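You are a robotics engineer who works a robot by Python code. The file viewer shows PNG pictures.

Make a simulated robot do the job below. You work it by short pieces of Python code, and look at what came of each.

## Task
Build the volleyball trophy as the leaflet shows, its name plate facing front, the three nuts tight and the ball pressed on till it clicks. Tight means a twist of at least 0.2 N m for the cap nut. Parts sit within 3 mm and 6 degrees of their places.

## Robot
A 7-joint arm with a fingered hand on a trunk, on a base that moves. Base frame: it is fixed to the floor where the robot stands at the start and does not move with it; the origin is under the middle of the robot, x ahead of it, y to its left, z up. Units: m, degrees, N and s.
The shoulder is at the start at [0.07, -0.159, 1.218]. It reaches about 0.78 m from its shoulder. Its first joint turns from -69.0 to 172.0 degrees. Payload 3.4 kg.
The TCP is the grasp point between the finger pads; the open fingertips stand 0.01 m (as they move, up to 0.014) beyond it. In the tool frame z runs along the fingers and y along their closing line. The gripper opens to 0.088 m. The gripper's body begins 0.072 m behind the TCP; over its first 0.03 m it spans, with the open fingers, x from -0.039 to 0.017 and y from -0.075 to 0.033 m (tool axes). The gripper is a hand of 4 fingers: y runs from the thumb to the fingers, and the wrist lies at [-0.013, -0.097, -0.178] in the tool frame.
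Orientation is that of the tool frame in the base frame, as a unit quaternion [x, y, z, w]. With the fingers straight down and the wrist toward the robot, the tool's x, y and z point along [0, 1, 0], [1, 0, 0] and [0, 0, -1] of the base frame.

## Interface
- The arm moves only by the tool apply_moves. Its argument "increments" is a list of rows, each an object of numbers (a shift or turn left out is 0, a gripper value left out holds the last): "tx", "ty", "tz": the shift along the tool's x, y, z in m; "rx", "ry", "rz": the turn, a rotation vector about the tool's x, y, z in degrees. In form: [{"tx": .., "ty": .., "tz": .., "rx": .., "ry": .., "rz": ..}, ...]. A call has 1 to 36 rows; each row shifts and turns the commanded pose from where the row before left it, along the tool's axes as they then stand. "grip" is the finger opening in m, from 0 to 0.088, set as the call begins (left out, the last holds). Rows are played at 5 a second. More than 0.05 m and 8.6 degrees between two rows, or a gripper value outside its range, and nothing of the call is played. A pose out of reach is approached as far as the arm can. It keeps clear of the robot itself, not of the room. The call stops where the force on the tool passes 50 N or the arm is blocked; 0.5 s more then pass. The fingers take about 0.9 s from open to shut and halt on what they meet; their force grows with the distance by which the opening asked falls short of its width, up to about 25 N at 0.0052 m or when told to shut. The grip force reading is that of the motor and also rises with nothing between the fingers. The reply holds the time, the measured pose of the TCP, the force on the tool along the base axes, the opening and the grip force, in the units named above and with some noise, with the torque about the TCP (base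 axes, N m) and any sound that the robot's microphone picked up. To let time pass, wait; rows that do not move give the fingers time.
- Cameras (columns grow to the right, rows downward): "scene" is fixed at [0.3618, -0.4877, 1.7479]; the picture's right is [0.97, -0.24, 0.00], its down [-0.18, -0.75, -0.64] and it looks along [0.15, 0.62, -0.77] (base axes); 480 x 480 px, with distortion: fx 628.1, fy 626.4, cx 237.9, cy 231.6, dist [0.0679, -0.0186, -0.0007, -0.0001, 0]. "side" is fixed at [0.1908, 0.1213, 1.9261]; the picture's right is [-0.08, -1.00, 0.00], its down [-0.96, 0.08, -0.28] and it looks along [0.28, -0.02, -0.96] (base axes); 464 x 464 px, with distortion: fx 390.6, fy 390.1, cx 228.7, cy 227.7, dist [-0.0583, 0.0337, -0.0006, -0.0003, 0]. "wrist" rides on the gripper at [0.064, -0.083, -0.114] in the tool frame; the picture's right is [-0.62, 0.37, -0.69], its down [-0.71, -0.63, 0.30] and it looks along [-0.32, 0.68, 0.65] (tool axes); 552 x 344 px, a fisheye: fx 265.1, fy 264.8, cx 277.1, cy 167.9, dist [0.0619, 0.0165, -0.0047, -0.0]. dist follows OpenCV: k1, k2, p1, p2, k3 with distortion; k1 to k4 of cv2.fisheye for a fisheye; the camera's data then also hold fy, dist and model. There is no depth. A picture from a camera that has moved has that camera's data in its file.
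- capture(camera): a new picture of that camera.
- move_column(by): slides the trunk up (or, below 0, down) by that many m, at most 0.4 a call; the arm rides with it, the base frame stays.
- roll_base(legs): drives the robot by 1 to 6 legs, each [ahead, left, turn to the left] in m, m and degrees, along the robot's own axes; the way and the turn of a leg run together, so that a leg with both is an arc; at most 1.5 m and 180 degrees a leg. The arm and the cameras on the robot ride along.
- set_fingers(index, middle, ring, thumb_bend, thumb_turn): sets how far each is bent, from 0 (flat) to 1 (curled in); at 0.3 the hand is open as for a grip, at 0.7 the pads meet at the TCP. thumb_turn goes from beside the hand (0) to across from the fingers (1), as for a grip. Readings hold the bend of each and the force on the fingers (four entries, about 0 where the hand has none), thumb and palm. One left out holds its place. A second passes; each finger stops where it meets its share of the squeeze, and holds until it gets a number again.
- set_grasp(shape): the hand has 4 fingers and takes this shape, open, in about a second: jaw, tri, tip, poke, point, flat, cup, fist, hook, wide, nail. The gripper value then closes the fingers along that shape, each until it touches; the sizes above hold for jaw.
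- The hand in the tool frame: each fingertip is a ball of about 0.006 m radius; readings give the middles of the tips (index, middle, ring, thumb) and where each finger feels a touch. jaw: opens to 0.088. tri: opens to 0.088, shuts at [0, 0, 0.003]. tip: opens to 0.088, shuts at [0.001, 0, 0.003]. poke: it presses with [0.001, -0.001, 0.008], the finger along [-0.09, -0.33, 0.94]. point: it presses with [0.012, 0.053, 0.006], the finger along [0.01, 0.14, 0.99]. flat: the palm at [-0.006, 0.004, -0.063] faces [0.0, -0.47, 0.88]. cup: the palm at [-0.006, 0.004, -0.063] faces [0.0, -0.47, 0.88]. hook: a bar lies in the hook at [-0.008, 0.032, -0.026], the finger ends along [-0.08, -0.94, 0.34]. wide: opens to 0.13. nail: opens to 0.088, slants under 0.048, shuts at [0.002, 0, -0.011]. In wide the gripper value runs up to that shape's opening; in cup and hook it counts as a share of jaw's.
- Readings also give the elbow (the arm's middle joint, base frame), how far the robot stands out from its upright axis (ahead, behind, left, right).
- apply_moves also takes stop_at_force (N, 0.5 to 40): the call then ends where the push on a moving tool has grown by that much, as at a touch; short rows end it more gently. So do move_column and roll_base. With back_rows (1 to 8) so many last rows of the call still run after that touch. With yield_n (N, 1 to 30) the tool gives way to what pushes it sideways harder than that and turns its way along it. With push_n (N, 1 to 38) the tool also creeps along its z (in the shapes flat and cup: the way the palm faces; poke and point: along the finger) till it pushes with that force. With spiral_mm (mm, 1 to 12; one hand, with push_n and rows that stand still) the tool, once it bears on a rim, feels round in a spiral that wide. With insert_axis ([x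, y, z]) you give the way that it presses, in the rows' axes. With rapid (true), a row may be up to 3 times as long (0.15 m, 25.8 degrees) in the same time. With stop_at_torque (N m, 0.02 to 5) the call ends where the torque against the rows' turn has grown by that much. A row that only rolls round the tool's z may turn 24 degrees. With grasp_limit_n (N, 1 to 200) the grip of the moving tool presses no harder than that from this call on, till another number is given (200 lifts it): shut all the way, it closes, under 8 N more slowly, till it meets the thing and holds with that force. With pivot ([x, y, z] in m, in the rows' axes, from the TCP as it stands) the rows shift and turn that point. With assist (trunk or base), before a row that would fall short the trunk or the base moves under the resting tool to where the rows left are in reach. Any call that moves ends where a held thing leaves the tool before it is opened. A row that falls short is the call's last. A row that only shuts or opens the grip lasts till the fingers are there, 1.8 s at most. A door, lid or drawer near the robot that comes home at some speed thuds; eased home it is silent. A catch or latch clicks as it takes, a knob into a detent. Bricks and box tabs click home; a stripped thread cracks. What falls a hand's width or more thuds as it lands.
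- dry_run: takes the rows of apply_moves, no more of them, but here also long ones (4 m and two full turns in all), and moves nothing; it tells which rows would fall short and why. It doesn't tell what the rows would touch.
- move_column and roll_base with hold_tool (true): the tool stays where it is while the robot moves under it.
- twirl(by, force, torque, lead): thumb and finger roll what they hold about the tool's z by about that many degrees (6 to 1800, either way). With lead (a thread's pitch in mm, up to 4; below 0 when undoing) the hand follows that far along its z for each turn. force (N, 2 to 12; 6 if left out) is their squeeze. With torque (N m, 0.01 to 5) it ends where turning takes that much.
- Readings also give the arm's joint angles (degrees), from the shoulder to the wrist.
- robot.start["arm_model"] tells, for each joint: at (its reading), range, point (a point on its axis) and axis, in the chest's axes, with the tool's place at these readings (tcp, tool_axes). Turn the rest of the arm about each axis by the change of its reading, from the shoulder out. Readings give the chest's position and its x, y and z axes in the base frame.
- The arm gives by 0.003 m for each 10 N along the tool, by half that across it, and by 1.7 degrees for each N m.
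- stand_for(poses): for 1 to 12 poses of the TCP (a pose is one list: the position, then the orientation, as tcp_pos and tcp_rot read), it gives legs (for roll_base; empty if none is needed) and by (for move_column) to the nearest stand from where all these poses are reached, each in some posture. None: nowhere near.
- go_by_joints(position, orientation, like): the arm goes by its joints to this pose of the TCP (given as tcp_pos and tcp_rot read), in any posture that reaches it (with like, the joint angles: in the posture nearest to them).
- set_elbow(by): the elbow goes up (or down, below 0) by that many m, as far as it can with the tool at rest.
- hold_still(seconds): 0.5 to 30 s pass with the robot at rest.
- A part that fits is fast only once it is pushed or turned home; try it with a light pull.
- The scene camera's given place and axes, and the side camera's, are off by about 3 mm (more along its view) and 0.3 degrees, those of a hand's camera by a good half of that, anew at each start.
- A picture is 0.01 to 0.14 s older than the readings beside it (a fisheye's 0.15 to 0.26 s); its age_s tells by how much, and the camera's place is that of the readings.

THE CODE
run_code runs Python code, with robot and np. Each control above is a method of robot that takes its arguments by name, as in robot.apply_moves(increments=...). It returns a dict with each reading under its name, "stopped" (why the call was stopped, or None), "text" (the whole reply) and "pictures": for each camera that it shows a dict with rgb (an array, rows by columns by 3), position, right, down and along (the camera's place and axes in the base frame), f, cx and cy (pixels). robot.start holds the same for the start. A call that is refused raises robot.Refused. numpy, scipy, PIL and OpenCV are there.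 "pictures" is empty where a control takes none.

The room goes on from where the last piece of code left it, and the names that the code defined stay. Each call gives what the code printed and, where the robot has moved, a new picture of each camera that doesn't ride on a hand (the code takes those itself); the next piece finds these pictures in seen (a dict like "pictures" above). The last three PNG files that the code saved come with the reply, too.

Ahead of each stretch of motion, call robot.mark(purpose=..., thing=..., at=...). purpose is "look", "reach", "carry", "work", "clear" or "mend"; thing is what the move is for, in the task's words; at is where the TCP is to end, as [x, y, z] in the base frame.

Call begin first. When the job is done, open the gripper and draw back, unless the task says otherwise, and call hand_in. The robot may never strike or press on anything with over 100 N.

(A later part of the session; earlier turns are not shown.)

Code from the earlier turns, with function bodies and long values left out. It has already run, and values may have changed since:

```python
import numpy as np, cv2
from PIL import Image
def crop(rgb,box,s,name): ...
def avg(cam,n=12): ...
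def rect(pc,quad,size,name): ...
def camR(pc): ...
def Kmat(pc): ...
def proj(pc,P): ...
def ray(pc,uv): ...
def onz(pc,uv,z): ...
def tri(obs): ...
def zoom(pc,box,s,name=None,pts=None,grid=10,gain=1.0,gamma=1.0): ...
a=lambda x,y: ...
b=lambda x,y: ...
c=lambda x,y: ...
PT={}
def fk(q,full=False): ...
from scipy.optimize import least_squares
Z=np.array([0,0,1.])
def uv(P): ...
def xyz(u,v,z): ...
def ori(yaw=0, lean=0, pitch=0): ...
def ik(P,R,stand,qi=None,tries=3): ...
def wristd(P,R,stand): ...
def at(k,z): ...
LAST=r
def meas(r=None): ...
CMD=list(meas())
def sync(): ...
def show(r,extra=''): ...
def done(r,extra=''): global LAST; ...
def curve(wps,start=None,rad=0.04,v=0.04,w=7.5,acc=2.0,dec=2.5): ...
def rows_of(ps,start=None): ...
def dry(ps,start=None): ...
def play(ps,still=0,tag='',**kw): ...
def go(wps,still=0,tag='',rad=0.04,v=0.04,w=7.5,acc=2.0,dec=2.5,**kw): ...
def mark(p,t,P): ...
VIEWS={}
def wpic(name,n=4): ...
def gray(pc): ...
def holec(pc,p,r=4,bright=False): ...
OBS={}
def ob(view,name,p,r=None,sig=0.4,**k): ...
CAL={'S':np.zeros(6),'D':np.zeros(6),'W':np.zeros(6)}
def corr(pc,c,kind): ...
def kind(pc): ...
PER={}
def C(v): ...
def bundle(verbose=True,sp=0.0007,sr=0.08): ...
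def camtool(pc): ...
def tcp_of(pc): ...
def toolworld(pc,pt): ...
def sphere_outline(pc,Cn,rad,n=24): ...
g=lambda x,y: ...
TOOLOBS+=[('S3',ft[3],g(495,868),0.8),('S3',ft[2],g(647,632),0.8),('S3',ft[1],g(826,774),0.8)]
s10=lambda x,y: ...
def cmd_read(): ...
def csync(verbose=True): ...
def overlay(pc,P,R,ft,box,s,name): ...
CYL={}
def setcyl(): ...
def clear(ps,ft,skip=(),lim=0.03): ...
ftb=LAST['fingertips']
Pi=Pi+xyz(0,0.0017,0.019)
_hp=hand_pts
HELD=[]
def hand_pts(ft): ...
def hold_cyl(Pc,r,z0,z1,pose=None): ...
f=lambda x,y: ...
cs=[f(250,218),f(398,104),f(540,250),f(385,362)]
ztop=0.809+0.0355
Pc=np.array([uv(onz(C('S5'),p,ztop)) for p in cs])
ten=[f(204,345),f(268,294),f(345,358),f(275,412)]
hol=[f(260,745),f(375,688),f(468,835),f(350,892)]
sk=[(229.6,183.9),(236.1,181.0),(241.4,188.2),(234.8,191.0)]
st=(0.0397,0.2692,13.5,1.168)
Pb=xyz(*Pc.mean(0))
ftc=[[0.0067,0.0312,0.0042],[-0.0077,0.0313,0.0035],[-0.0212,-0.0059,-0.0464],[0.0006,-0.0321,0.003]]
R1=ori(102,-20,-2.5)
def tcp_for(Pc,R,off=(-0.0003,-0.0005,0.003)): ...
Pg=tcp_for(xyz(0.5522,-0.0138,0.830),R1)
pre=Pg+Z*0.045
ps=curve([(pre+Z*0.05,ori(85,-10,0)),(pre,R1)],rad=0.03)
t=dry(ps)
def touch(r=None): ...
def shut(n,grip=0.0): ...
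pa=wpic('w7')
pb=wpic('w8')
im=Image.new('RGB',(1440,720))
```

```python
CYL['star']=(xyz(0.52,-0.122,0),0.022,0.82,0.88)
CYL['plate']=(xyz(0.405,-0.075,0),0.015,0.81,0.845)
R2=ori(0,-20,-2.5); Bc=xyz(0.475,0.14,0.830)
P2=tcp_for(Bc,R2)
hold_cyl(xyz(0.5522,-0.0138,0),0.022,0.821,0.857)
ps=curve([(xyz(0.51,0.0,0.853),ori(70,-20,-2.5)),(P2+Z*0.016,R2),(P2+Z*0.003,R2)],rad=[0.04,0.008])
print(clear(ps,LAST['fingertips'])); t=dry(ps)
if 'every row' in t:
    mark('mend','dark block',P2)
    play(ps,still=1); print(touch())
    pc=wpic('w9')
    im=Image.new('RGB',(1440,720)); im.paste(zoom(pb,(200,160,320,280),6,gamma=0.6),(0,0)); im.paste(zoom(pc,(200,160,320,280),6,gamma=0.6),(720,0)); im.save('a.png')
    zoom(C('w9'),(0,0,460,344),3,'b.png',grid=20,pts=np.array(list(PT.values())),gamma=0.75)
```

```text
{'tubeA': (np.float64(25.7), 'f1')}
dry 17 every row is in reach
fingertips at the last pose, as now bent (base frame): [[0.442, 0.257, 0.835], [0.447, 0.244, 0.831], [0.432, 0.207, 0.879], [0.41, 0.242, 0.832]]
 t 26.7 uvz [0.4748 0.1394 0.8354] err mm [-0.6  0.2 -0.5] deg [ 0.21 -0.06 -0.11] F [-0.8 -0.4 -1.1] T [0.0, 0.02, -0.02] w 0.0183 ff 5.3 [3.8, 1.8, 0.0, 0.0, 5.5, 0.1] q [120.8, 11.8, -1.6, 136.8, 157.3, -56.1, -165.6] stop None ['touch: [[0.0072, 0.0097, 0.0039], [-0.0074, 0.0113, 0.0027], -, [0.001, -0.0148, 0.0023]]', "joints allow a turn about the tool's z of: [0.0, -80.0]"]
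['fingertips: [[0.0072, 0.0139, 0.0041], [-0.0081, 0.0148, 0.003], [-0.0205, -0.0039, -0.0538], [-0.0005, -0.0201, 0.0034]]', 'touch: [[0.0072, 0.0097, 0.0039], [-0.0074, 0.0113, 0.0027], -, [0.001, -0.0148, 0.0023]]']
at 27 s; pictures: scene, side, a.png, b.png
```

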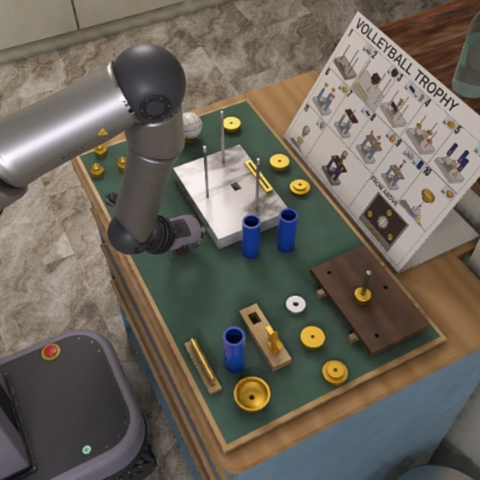

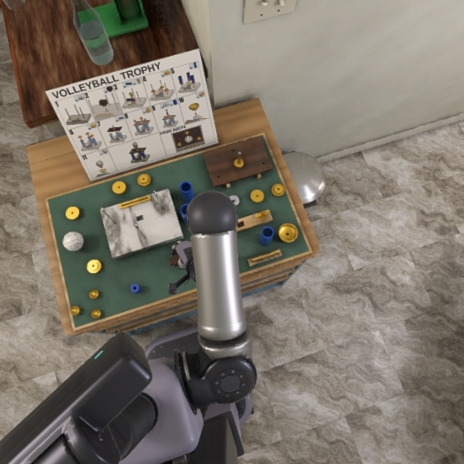

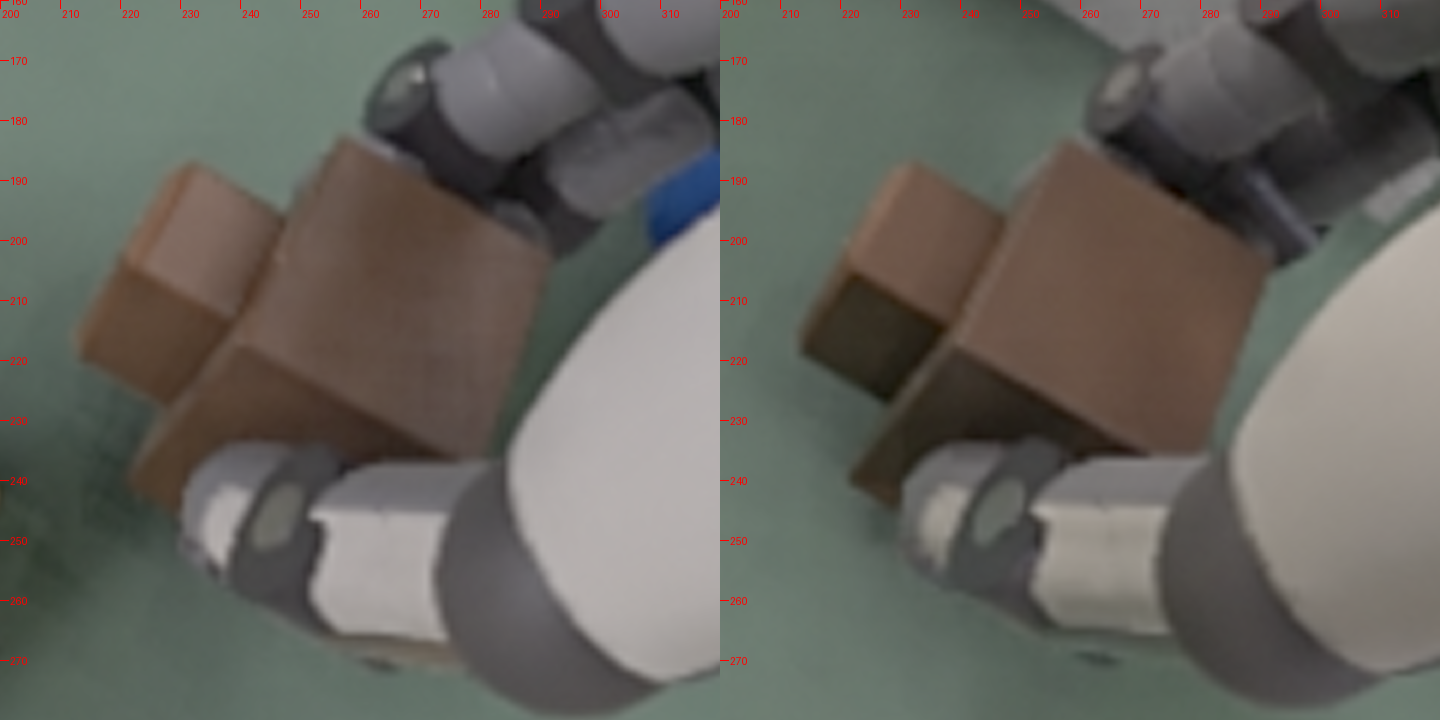

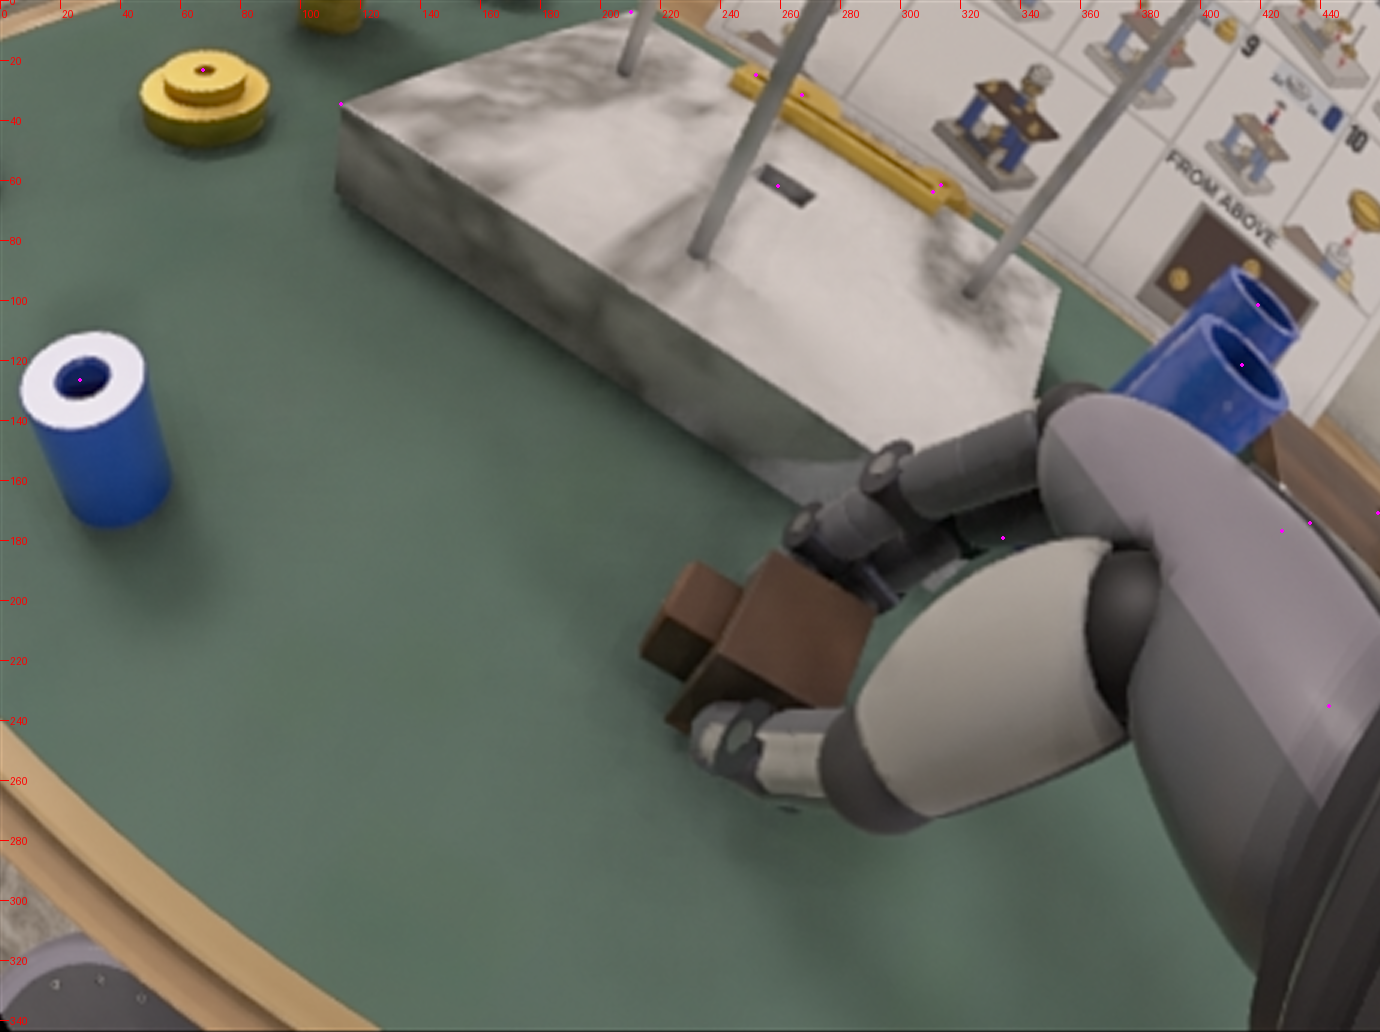

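```python
csync()
R3=ori(0,-60,-2.5); R4=ori(0,30,-2.5)
P3=tcp_for(xyz(0.475,0.14,0.8305),R3)
seq=[(P2,R2),(P3,R3),(P3+Z*0.05,R3),(xyz(0.5,0.17,0.95),ori(0,0,0)),(xyz(0.58,0.2,1.02),R4),(xyz(0.626,0.21,1.02),R4),(xyz(0.626,0.21,0.855),R4)]
dry(seq[:2]); dry(seq[:3]); dry(seq)
q=np.array(LAST['joint angles'])
for P,R in seq:
    e,q=ik(P,R,st,qi=q,tries=1); print(round(e,2),np.round(q))
Cn,rr,lb=_hp(ftc); Wd=Cn@R3.T+P3; i=(Wd[:,2]-rr).argmin(); print(Wd[i,2]-rr[i],lb[i])
```

```text
csync [-0.2 -0.7 -0.4] [-0.06  0.02 -0.05] 0.0008 20
dry 2 every row is in reach
fingertips at the last pose, as now bent (base frame): [[0.442, 0.254, 0.836], [0.445, 0.246, 0.824], [0.437, 0.188, 0.841], [0.41, 0.243, 0.83]]
dry 3 every row is in reach
fingertips at the last pose, as now bent (base frame): [[0.442, 0.254, 0.886], [0.445, 0.246, 0.874], [0.437, 0.188, 0.891], [0.41, 0.243, 0.88]]
dry 7 would fall short: row 4, 5, 6, 7 (row 4: the arm would meet the robot's body; short by 0.01 m and 8.0 degrees; another posture of the arm reaches the last pose; with assist the robot looks for a place from which the rows are in reach)
fingertips at the last pose, as now bent (base frame): [[0.572, 0.358, 0.848], [0.576, 0.346, 0.857], [0.551, 0.357, 0.912], [0.541, 0.344, 0.851]]
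0.0 [ 118.   -3.   -7.  136.  155.  -62. -150.]
0.0 [ 104.   39.   -1.  117.  104.  -62. -129.]
0.0 [ 119.   47.   -5.  126.  100.  -52. -129.]
0.27 [ 158.  -23.    8.  141.  164.  -23. -141.]
0.0 [149.  -6.  32. 115.  92.  51. -91.]
0.0 [136.   3.  39. 103.  84.  62. -99.]
0.0 [109.  -0.  36.  95.  62.  65. -83.]
0.8153073032182676 f2
at 27 s; pictures: scene, side
```

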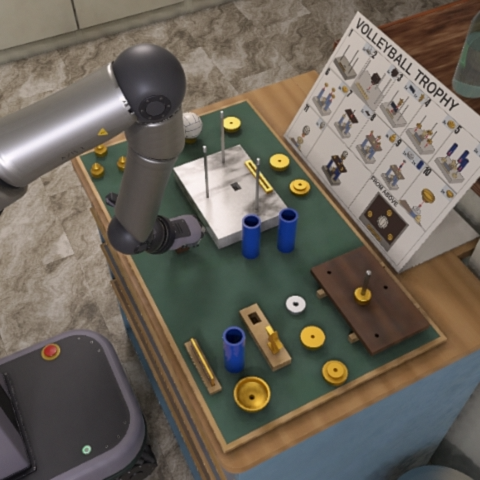

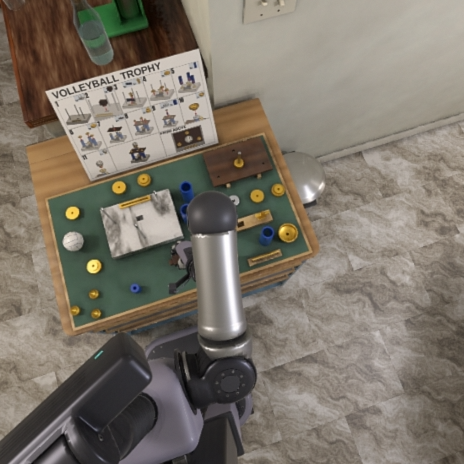

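```python
HELD.clear()
def longdry(wps,**k):
    ps=curve(wps,v=0.06,w=12,acc=0.01,dec=0.01,**k); return dry(ps)
for mid in [[(xyz(0.50,0.15,0.97),ori(0,-50,0)),(xyz(0.57,0.17,1.03),ori(0,-15,0))],
            [(xyz(0.50,0.12,0.97),ori(-10,-50,0)),(xyz(0.58,0.14,1.03),ori(-15,-10,0))],
            [(xyz(0.50,0.15,1.0),ori(0,-55,0)),(xyz(0.62,0.2,1.03),ori(0,-20,0))]]:
    seq=[(P2,R2),(P3,R3),(P3+Z*0.05,R3)]+mid+[(xyz(0.626,0.21,1.02),R4),(xyz(0.626,0.21,0.855),R4)]
    longdry(seq,rad=0.005)
    print(clear(curve(seq,rad=0.005),ftb))
```

```text
dry 15 every row is in reach
fingertips at the last pose, as now bent (base frame): [[0.572, 0.358, 0.848], [0.576, 0.346, 0.857], [0.551, 0.358, 0.912], [0.541, 0.344, 0.851]]
{'rodN': (np.float64(10.7), 'ring'), 'rodL': (np.float64(14.0), 'palm')}
dry 16 every row is in reach
fingertips at the last pose, as now bent (base frame): [[0.572, 0.358, 0.848], [0.576, 0.346, 0.856], [0.551, 0.358, 0.912], [0.54, 0.344, 0.851]]
{'rodN': (np.float64(10.7), 'ring'), 'rodL': (np.float64(14.0), 'palm')}
dry 16 every row is in reach
fingertips at the last pose, as now bent (base frame): [[0.572, 0.358, 0.848], [0.576, 0.346, 0.857], [0.552, 0.357, 0.912], [0.541, 0.344, 0.851]]
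{'rodN': (np.float64(10.7), 'ring'), 'rodL': (np.float64(14.0), 'palm')}
at 27 s; pictures: scene, side
```

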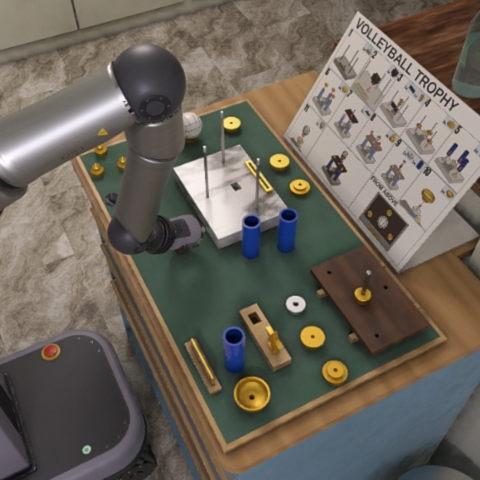

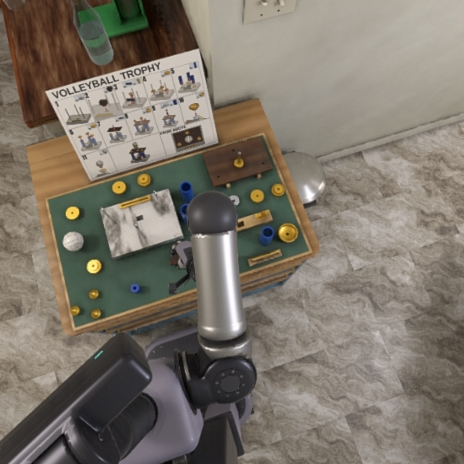

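```python
go([(CMD[0]-Z*0.0042,CMD[1])],v=0.004,acc=0.01,dec=1)
done(robot.apply_moves(increments=[dict(tx=0.0)],grip=0.042))
pc=wpic('w10')
f=lambda x,y:(200+(x-720)/6,160+y/6)
cs=[f(1068,141),f(1273,262),f(958,341)]
print(np.round([uv(onz(C('w10'),p,0.8445)) for p in cs],4))
go([(P3+Z*0.001,R3)],still=2,w=7)
pc=wpic('w11')
zoom(C('w10'),(200,160,320,280),6,'a.png',gamma=0.6)
zoom(C('w11'),(180,140,340,300),6,'b.png',gamma=0.6)
zoom(C('w11'),(0,0,460,344),3,'c.png',grid=20,pts=np.array(list(PT.values())),gamma=0.75)
```

```text
t 27.9 uvz [0.4756 0.1376 0.832 ] err mm [ 0.4 -1.   0.6] deg [ 0.27 -0.08 -0.06] F [-0.5  0.3  1.1] T [-0.04, -0.02, 0.04] w 0.0184 ff 4.7 [4.0, 1.9, 0.0, 0.0, 5.8, 0.0] q [119.7, 9.1, -2.6, 136.0, 156.7, -57.4, -162.6] stop None ['touch: [[0.0067, 0.0093, 0.004], [-0.0074, 0.0121, 0.0032], -, [0.0004, -0.0152, 0.003]]', "joints allow a turn about the tool's z of: [0.0, -80.0]"]
 t 29.3 uvz [0.4759 0.139  0.8321] err mm [0.8 0.5 0.7] deg [ 0.27 -0.08 -0.06] F [-0.5 -0.6  0.8] T [-0.01, 0.0, -0.03] w 0.0425 ff 0.1 [0.0, 0.1, 0.0, 0.0, 0.0, 0.1] q [119.5, 9.1, -2.6, 135.8, 156.7, -57.5, -162.6] stop None ['mean force: [0.08, 0.02, 0.59]', "joints allow a turn about the tool's z of: [0.0, -80.0]"]
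[[0.4837 0.1512 0.8445]
 [0.4851 0.1283 0.8445]
 [0.4585 0.1507 0.8445]]
 t 31.4 uvz [0.4761 0.1368 0.8322] err mm [ 0.7 -0.7 -1.1] deg [0.3  0.23 0.1 ] F [ 0.4 -1.1 -0.6] T [0.0, 0.02, -0.01] w 0.0428 ff 0.1 [0.0, 0.0, 0.0, 0.0, 0.1, 0.1] q [103.3, 28.3, -6.5, 117.2, 110.0, -72.1, -125.7] stop None ['mean force: [0.27, 0.29, 0.12]', "joints allow a turn about the tool's z of: [290.0, -170.0]"]
at 31 s; pictures: scene, side, a.png, b.png, c.png
```

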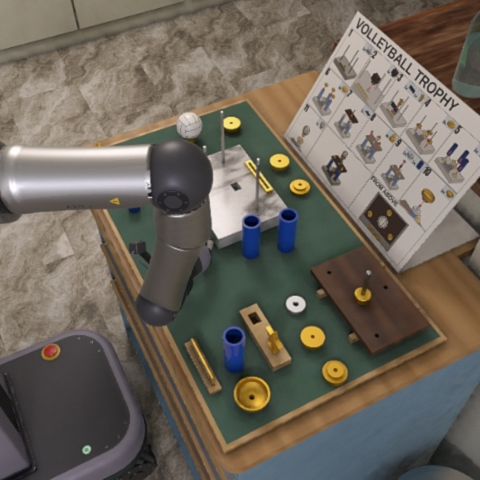

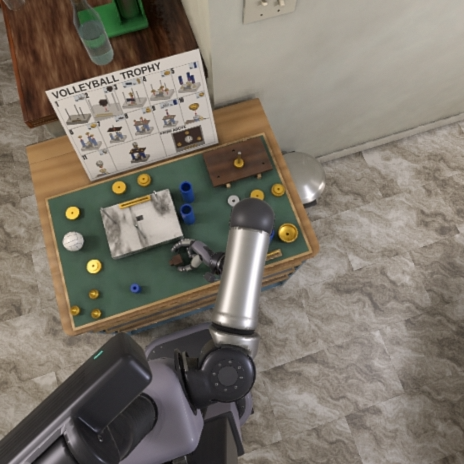

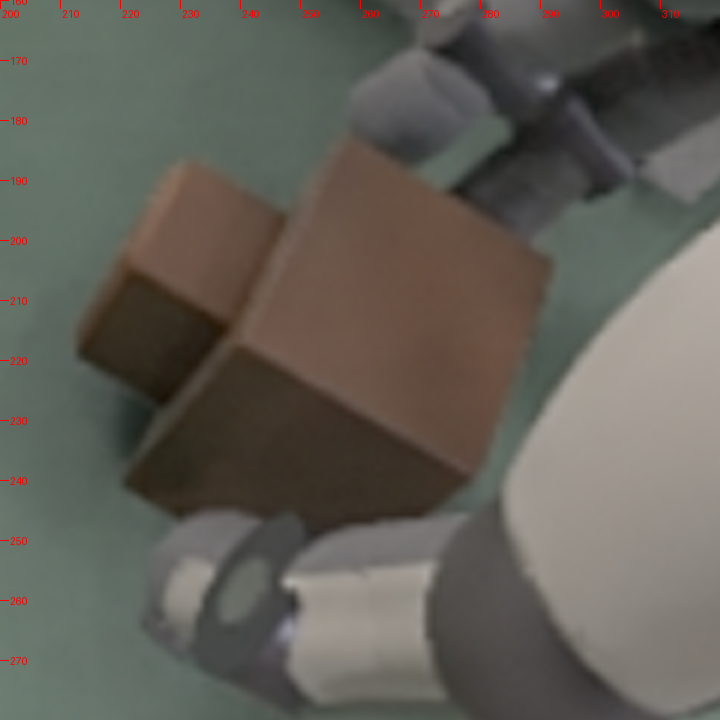

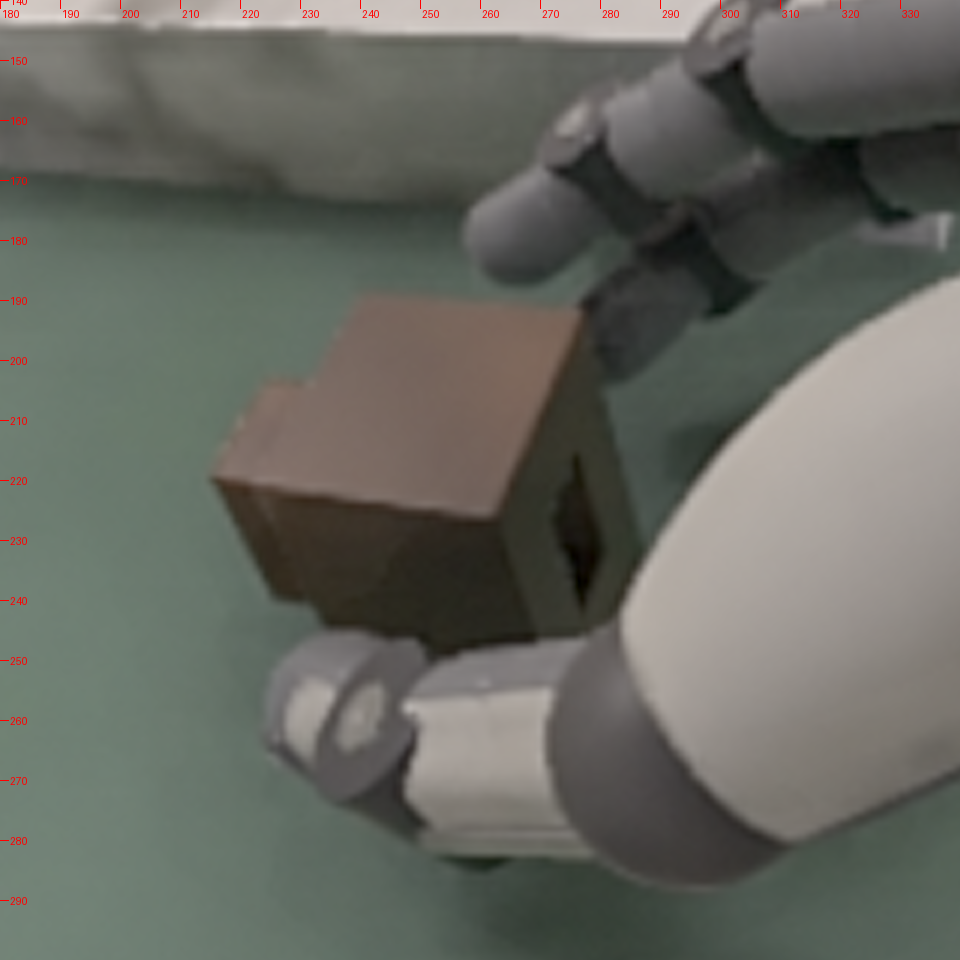

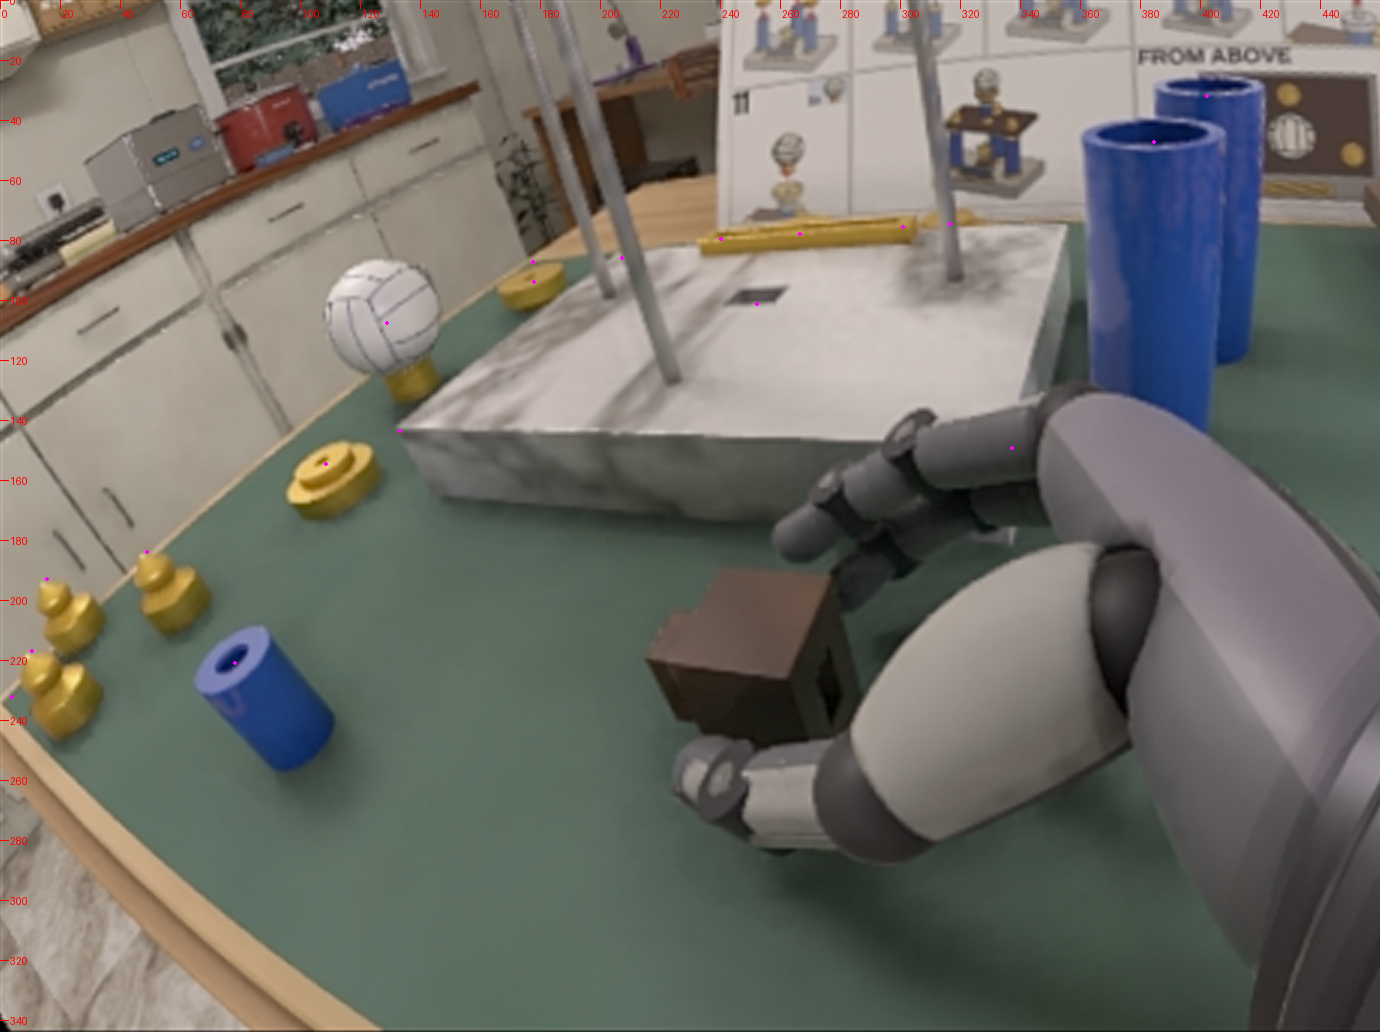

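```python
zoom(C('w9'),(190,0,370,115),8,'a.png',grid=10,gamma=0.8)
zoom(C('w11'),(180,50,370,140),8,'b.png',grid=10,gamma=0.8)
zoom(C('w5'),(0,0,230,170),6,'c.png',grid=10,gamma=0.8)
```

```text
at 31 s; pictures: a.png, b.png, c.png
```

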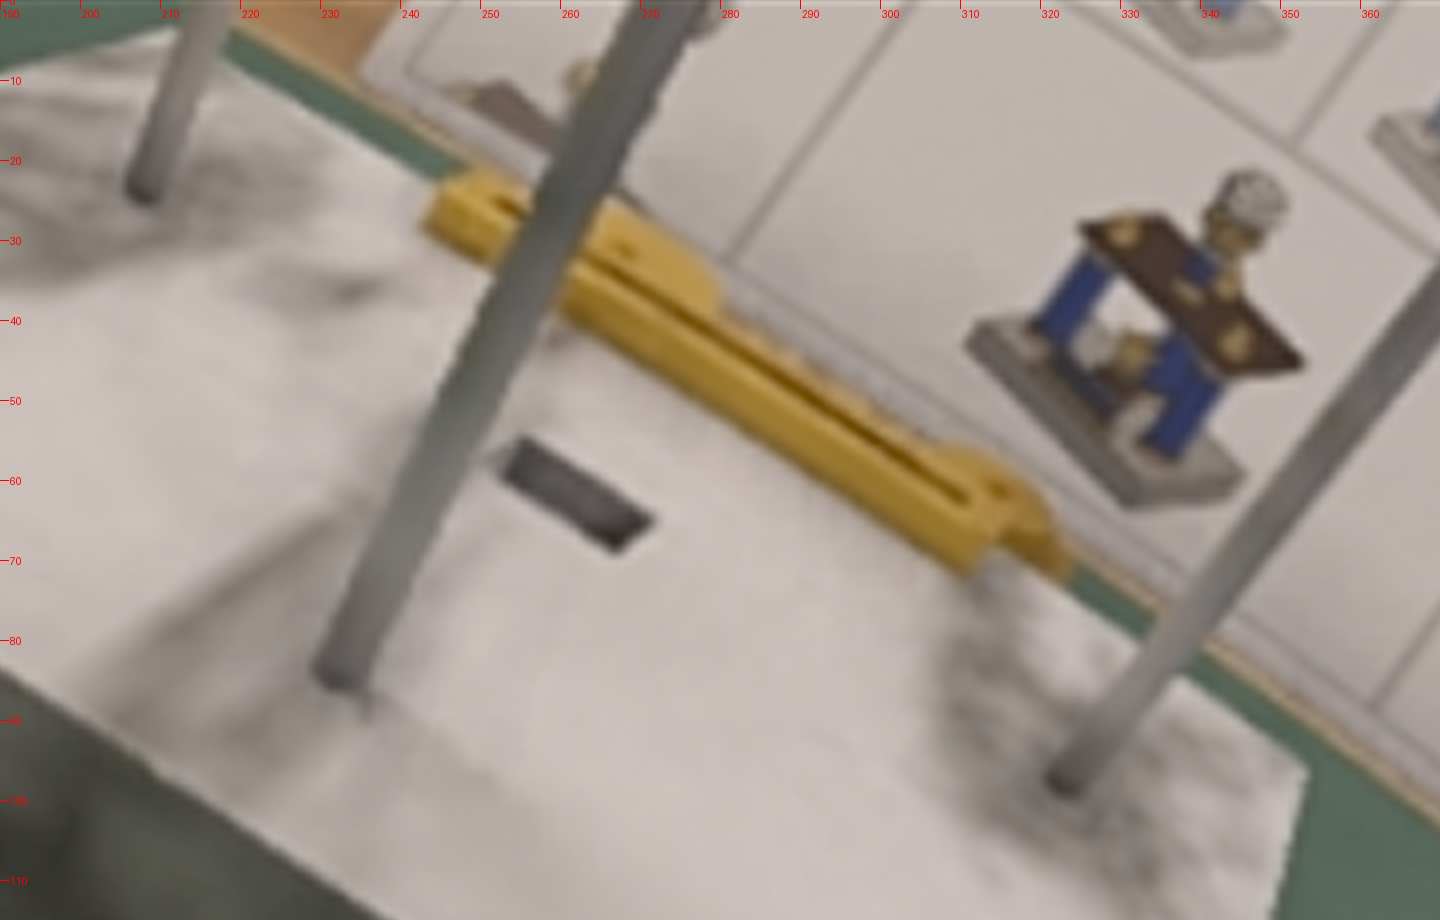

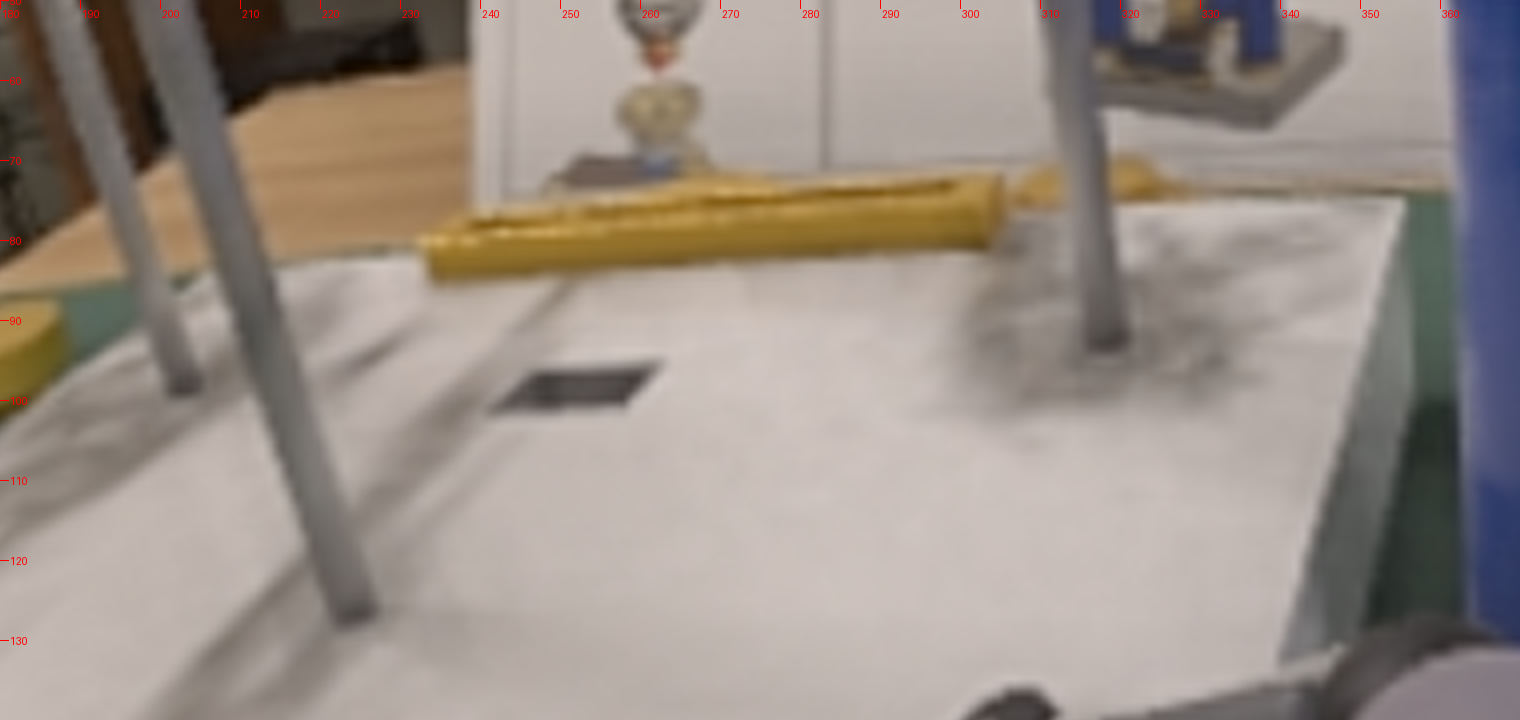

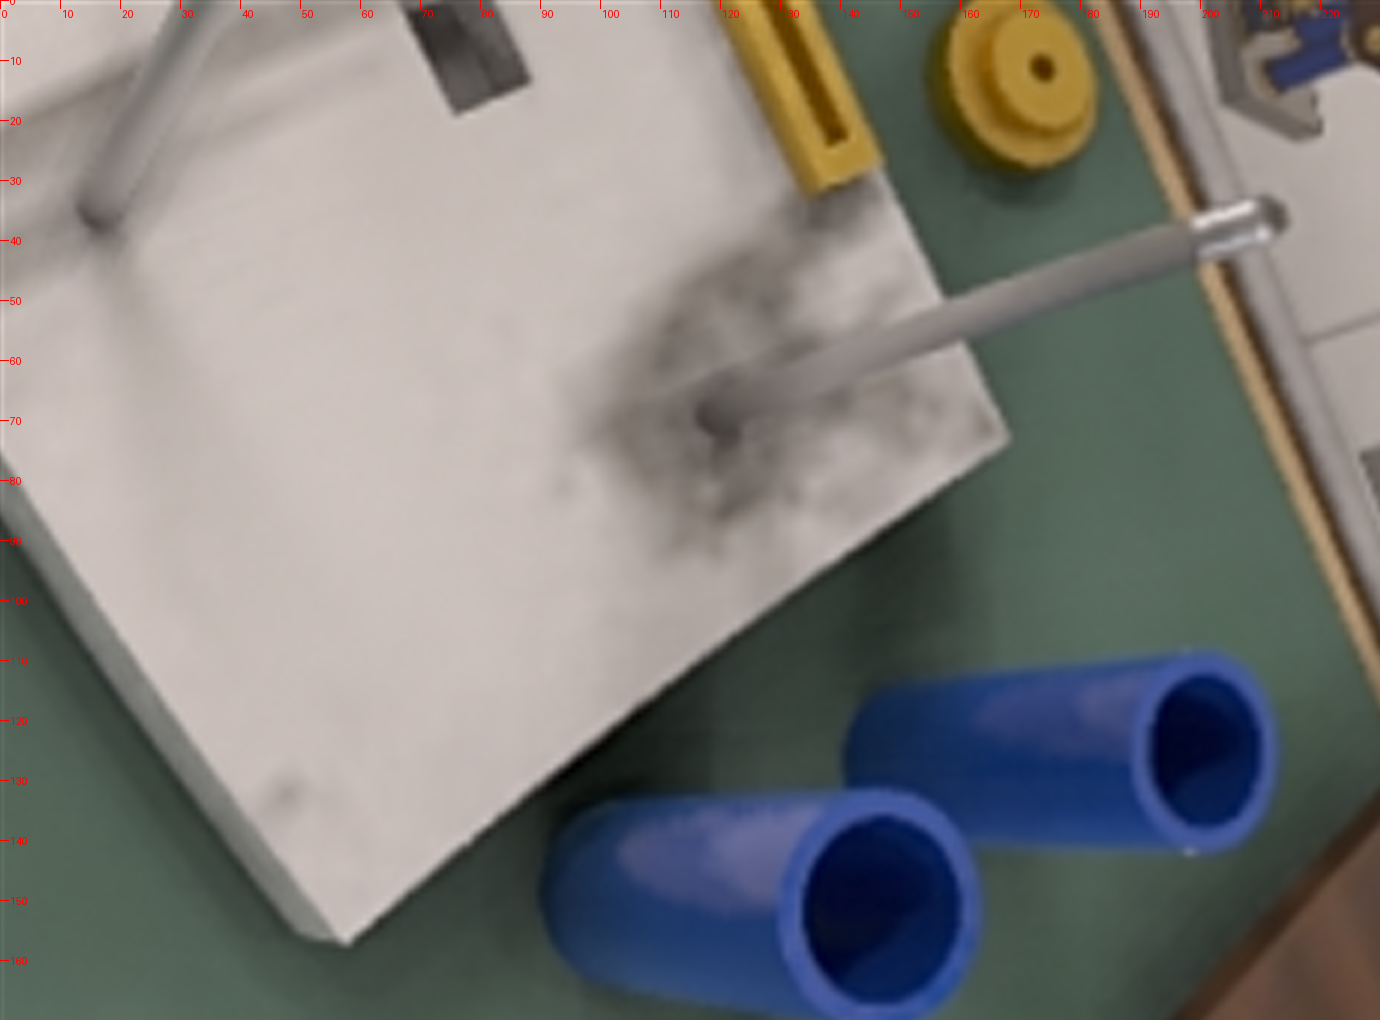

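```python
LOOSE={'w5':40.0}
def bundle(verbose=True,sp=0.001,sr=0.1,only=None):
    names=sorted({n for v,n in OBS}); wv=sorted({v for v,n in OBS if kind(VIEWS[v])=='W'})
    for n in names:
        if n not in PT: PT[n]=tri([(C(v),OBS[(v,m)][0]) for v,m in OBS if m==n and v not in LOOSE])[0]
    x0=np.r_[CAL['S'],CAL['D'],CAL['W'],np.concatenate([PER.get(v,np.zeros(6)) for v in wv]),np.concatenate([PT[n] for n in names])]
    byv={}
    for (v,n),(p,s) in OBS.items(): byv.setdefault(v,[]).append((names.index(n),p,s))
    byv={v:(np.array([a[0] for a in l]),np.array([a[1] for a in l]),np.array([a[2] for a in l])) for v,l in byv.items()}
    sS=np.r_[.003,.003,.006,[np.radians(.3)]*3]; sW=sS*0.6; sP=np.r_[[sp]*3,[np.radians(sr)]*3]
    def fun(x,det=False):
        cal={'S':x[:6],'D':x[6:12],'W':x[12:18]}; per={v:x[18+6*i:24+6*i] for i,v in enumerate(wv)}
        P=x[18+6*len(wv):].reshape(-1,3); res=[cal['S']/sS,cal['D']/sS,cal['W']/sW]+[per[v]/sP/LOOSE.get(v,1) for v in wv]; D={}
        for v,(idx,p,s) in byv.items():
            pc=VIEWS[v]; e=proj(corr(pc,cal[kind(pc)]+per.get(v,0),0),P[idx])-p; res.append((e/s[:,None]).ravel())
            if det: D[v]={names[i]:np.round(ee,1).tolist() for i,ee in zip(idx,e)}
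        for j,(v,pt,p,s) in enumerate(TOOLOBS):
            pc=VIEWS[v]; Pw=toolworld(pc,pt)
            e=proj(corr(pc,cal[kind(pc)],0),Pw)[0]-p; res.append(e/s)
        return (D,cal,per,P) if det else np.concatenate(res)
    o=least_squares(fun,x0,x_scale=0.001,loss='soft_l1',f_scale=2,max_nfev=40)
    D,cal,per,P=fun(o.x,True); CAL.update({k:v.copy() for k,v in cal.items()}); PER.update({k:v.copy() for k,v in per.items()})
    cov=np.linalg.inv(o.jac.T@o.jac); sd=np.sqrt(np.diag(cov))[18+6*len(wv):].reshape(-1,3)
    for n,p in zip(names,P): PT[n]=p.copy()
    if verbose:
        print('cost',o.cost,len(o.fun)-len(x0))
        for k,v in CAL.items(): print(k,np.round(v[:3]*1000,1),np.round(np.degrees(v[3:]),2))
        for k in wv: print(k,np.round(PER[k][:3]*1000,1),np.round(np.degrees(PER[k][3:]),2),{n:e for n,e in D[k].items() if np.hypot(*e)>0.8})
        for v in D:
            if v not in wv: print(v,{k:e for k,e in D[v].items() if np.hypot(*e)>0.6})
        for n,p,s in zip(names,P,sd):
            if only is None or any(n.startswith(o_) for o_ in only): print(n,np.round(uv(p),4),np.round(s*1000,1))
def obs(view,x0,y0,s,d,sig=0.5):
    for n,(x,y) in d.items(): ob(view,n,(x0+x/s,y0+y/s),sig=sig)
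for n,p in zip(('kNL','kFL','kFR','kNR'),sk): ob('S0',n,p,sig=0.4)
for k in [k for k in OBS if k[1] in('socket','slotL','slotR')]: del OBS[k]
obs('w9',190,0,8,dict(kNL=(494,470),kFL=(522,433),kFR=(658,519),kNR=(617,556),rodLb=(143,194),rodNb=(339,678),rodRb=(1065,786),baseFR=(1311,768),capB=(624,249),colB=(1000,490),slotL=(497,200),slotR=(968,500)))
obs('w9',0,0,3,dict(colA=(204,70),spacer=(82,377),baseNL=(341,104),tubeA=(1242,364),tubeB=(1257,303)),0.7)
obs('w11',180,50,8,dict(kNL=(487,415),kFL=(535,370),kFR=(668,359),kNR=(627,407),rodLb=(182,386),rodNb=(353,614),rodRb=(1108,341),baseFR=(1407,198),slotL=(466,224),slotR=(958,185)))
obs('w11',0,0,3,dict(colA=(323,460),spacer=(232,659),baseNL=(397,429),tubeA=(1154,133),tubeB=(1209,89),ball=(383,317)),0.7)
obs('w5',0,0,6,dict(kNR=(457,117),kFR=(533,83),rodNb=(100,213),rodRb=(718,414),rodR=(1266,217),baseFR=(1012,440),baseNR=(347,947),tubeA=(881,908),tubeB=(1205,749),colB=(1043,68),slotR=(836,144)))
obs('w5',0,0,3,dict(h1=(639,528),h2=(759,538),washer=(537,679),capC=(607,785),colC=(665,846)),0.4)
obs('w6',0,0,3,dict(spacer=(884,170),ball=(1198,313),baseNL=(1058,285),rodNb=(1046,380),rodN=(1259,151)),0.8)
obs('S0',70,95,6,dict(rodNb=(823,610),rodLb=(918,405),rodN=(805,310),slotL=(1074,400),slotR=(1190,562)),0.5)
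obs('D0',112,188,22,dict(slotL=(185,385),slotR=(790,205),kNL=(545,720),kFL=(512,625),kFR=(662,578),kNR=(685,685)),0.5)
obs('D0',40,125,5,dict(baseFR=(642,316)),0.6)
for n,p in [('kNL',(0.618,0.22,0.84))]: pass
PER['w5']=np.zeros(6)
bundle()
```

```text
cost 42.96685811023324 203
S [-2.1  1.2  0.6] [-0.1  -0.02  0.02]
D [ 0.4 -1.1  2.9] [-0.26  0.13  0.04]
W [ 1.2 -0.6 -1.2] [0.1  0.07 0.11]
w0 [ 0.   0.  -0.2] [-0.   -0.    0.01] {}
w1 [0.4 1.5 0.9] [-0.04  0.03  0.01] {'deckNL': [0.1, -0.9]}
w11 [0.4 0.6 1. ] [-0.08  0.06 -0.01] {'kNL': [0.6, -0.6]}
w2 [ 0.3 -0.9 -1.4] [ 0.08 -0.06 -0.01] {'deckNL': [1.1, -0.3]}
w3 [ 0.3 -0.6 -0.4] [0.04 0.04 0.01] {'deckNL': [-0.1, 0.9]}
w5 [ 10.2 -31.2 -21.5] [ 0.05  0.41 -0.12] {}
w6 [0.1 0.3 0.1] [-0.02  0.01  0.02] {'baseNL': [0.3, -1.3], 'rodNb': [-0.7, 0.6]}
w9 [-0.   0.1 -0.5] [ 0.03 -0.03 -0.01] {'kNL': [-0.8, -0.2], 'tubeB': [1.2, 0.3]}
S0 {'rodLb': [-0.5, -0.4], 'slotR': [-0.5, -0.7]}
D0 {'baseNR': [-0.5, -0.4]}
bFL [ 0.5323 -0.0499  0.8482] [0.8 0.7 1. ]
bFR [ 0.5324 -0.0854  0.8478] [0.7 0.7 1. ]
bNL [ 0.5075 -0.0498  0.8481] [0.7 0.7 1. ]
bNR [ 0.5074 -0.0854  0.8474] [0.7 0.8 1. ]
bNRb [ 0.5072 -0.0851  0.8252] [0.7 0.7 1.1]
ball [0.6145 0.4059 0.8511] [1.1 1.9 1.5]
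baseFL [0.689  0.314  0.8405] [1.5 2.4 3. ]
baseFR [0.688  0.1042 0.8413] [1.3 0.8 1.2]
baseNL [0.5364 0.3136 0.8398] [1.  1.5 1.3]
baseNR [0.5355 0.1035 0.8414] [0.8 0.8 1.6]
blockslot [ 0.5195 -0.067   0.8483] [0.6 0.6 0.9]
capA [0.7114 0.3989 0.8251] [1.2 1.7 1.8]
capB [0.7471 0.2456 0.8251] [1.  1.1 1.2]
capC [ 0.5887 -0.1433  0.8243] [0.7 0.6 0.9]
colA [0.5344 0.3748 0.8249] [0.9 1.4 1.3]
colB [0.7502 0.1675 0.8249] [1.  0.9 1.1]
colC [ 0.5894 -0.2116  0.8236] [0.8 0.7 1.2]
cuphole [ 0.4494 -0.1888  0.8178] [1.  1.3 2.9]
deckNL [ 0.6549 -0.0271  0.8339] [1.  0.8 1.5]
deckNR [ 0.6552 -0.2177  0.835 ] [1.5 1.4 2.9]
h1 [ 0.6799 -0.05    0.8339] [0.8 0.6 0.9]
h2 [ 0.7499 -0.1218  0.8338] [0.9 0.7 1. ]
h3 [ 0.6799 -0.1941  0.8342] [0.9 0.7 1. ]
kFL [0.6329 0.2193 0.8409] [1.1 1.1 1.1]
kFR [0.633  0.1984 0.841 ] [0.9 0.9 1.1]
kNL [0.6169 0.2174 0.8421] [1.1 1.1 1.1]
kNR [0.6186 0.1983 0.8407] [0.9 0.9 1. ]
rodL [0.6327 0.2797 0.9738] [1.3 2.1 2.4]
rodLb [0.6321 0.2799 0.8422] [1.4 1.6 1.3]
rodN [0.5635 0.2096 0.9722] [0.9 2.  1.4]
rodNb [0.5631 0.2082 0.8416] [0.8 0.9 1. ]
rodR [0.633  0.1368 0.9733] [1.1 0.9 1.3]
rodRb [0.6347 0.1368 0.8412] [1.1 0.8 1.1]
sFL [ 0.5236 -0.0607  0.8486] [0.7 0.7 1. ]
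sFR [ 0.5233 -0.0743  0.8482] [0.7 0.7 1. ]
sNL [ 0.5158 -0.0604  0.8485] [0.7 0.7 1. ]
sNR [ 0.5158 -0.0744  0.8488] [0.7 0.7 1. ]
slotL [0.6768 0.2498 0.8489] [1.3 1.2 1.2]
slotR [0.676 0.168 0.849] [1.1 0.9 1.1]
spacer [0.4324 0.2742 0.8406] [0.8 1.1 1.1]
stud [ 0.6998 -0.1216  0.9107] [1.  0.7 1.3]
tubeA [0.5866 0.0716 0.8981] [0.8 0.6 0.9]
tubeB [0.6524 0.0544 0.8974] [0.8 0.6 0.9]
tubeC [ 0.4541 -0.1204  0.8977] [1.  1.3 2.5]
washer [ 0.5991 -0.0714  0.8172] [0.7 0.6 0.9]
at 31 s; pictures: none, as the robot has not moved
```

```python
PT['rodL']=xyz(0.6328,0.2800,0.9735); PT['rodR']=xyz(0.6333,0.1368,0.9735); PT['rodN']=xyz(0.5631,0.2083,0.9735); PT['socket']=xyz(0.6257,0.2086,0.841); setcyl()
csync()
shut(5); pa=wpic('w12')
Bc=xyz(0.4718,0.1395,0.8273)
bt=CMD[1].T@(Bc-CMD[0]); print(bt)
Pin=PT['socket']+Z*0.0114-R4@bt; pre=Pin+Z*0.028; print(uv(Pin))
HELD[:]=[(bt,0.026)]
ps=curve([(CMD[0]+Z*0.05,R3),(xyz(0.50,0.15,0.98),ori(0,-50,-2.5)),(xyz(0.57,0.17,1.035),ori(0,-15,-2.5)),(np.r_[Pin[:2],1.025],R4),(pre,R4)],rad=0.035,acc=3,dec=4)
print(clear(ps,LAST['fingertips'])); t=dry(ps)
if 'every row' in t:
    mark('carry','dark block',Pin)
    play(ps,still=2); print(touch())
    pc=wpic('w13'); S13=avg('scene',6)
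    im=Image.new('RGB',(1680,840)); im.paste(zoom(pa,(190,160,310,280),7,gamma=0.6),(0,0)); im.paste(zoom(pc,(190,160,310,280),7,gamma=0.6),(840,0)); im.save('a.png')
    zoom(C('w13'),(0,0,460,344),3,'b.png',grid=20,pts=np.array(list(PT.values())),gamma=0.75)
    zoom(C(S13),(180,110,290,220),9,'c.png',gamma=0.7)
```

```text
csync [ 0.1 -0.3  0.3] [-0.02  0.01  0.05] 0.001 20
shut t 33.2 uvz [0.476  0.1368 0.8321] err mm [ 0.5 -0.5 -1.5] deg [0.02 0.19 0.01] F [-0. -1.  0.] T [0.01, -0.01, -0.01] w 0.021 ff 4.8 [1.9, 2.6, 0.1, 0.0, 4.6, 0.0] q [103.3, 28.3, -6.5, 117.2, 110.1, -72.1, -125.8] stop None ['mean force: [-0.06, -0.38, 0.12]', 'touch: [[0.0085, 0.0113, 0.0039], [-0.0068, 0.011, 0.0036], -, [-0.0002, -0.0153, 0.0036]]', "joints allow a turn about the tool's z of: [290.0, -170.0]"]
[[0.008, 0.0154, 0.0039], [-0.0066, 0.0141, 0.0034], [-0.0215, -0.006, -0.0497], [0.0001, -0.0195, 0.002]]
[-0.00429645 -0.00390025  0.00490322]
[0.62938266 0.21485517 0.85464138]
{'rodL': (np.float64(8.6), 'palm'), 'rodN': (np.float64(18.6), 'ring')}
dry 21 would fall short: row 12, 13, 14, 15, 17, 18, 19, 20, 21 (row 12: the arm would meet the robot's body; short by 0.012 m and 7.0 degrees; another posture of the arm reaches the last pose; with assist the robot looks for a place from which the rows are in reach)
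fingertips at the last pose, as now bent (base frame): [[0.575, 0.365, 0.875], [0.578, 0.352, 0.883], [0.552, 0.361, 0.936], [0.542, 0.35, 0.88]]
at 33 s; pictures: scene, side
```

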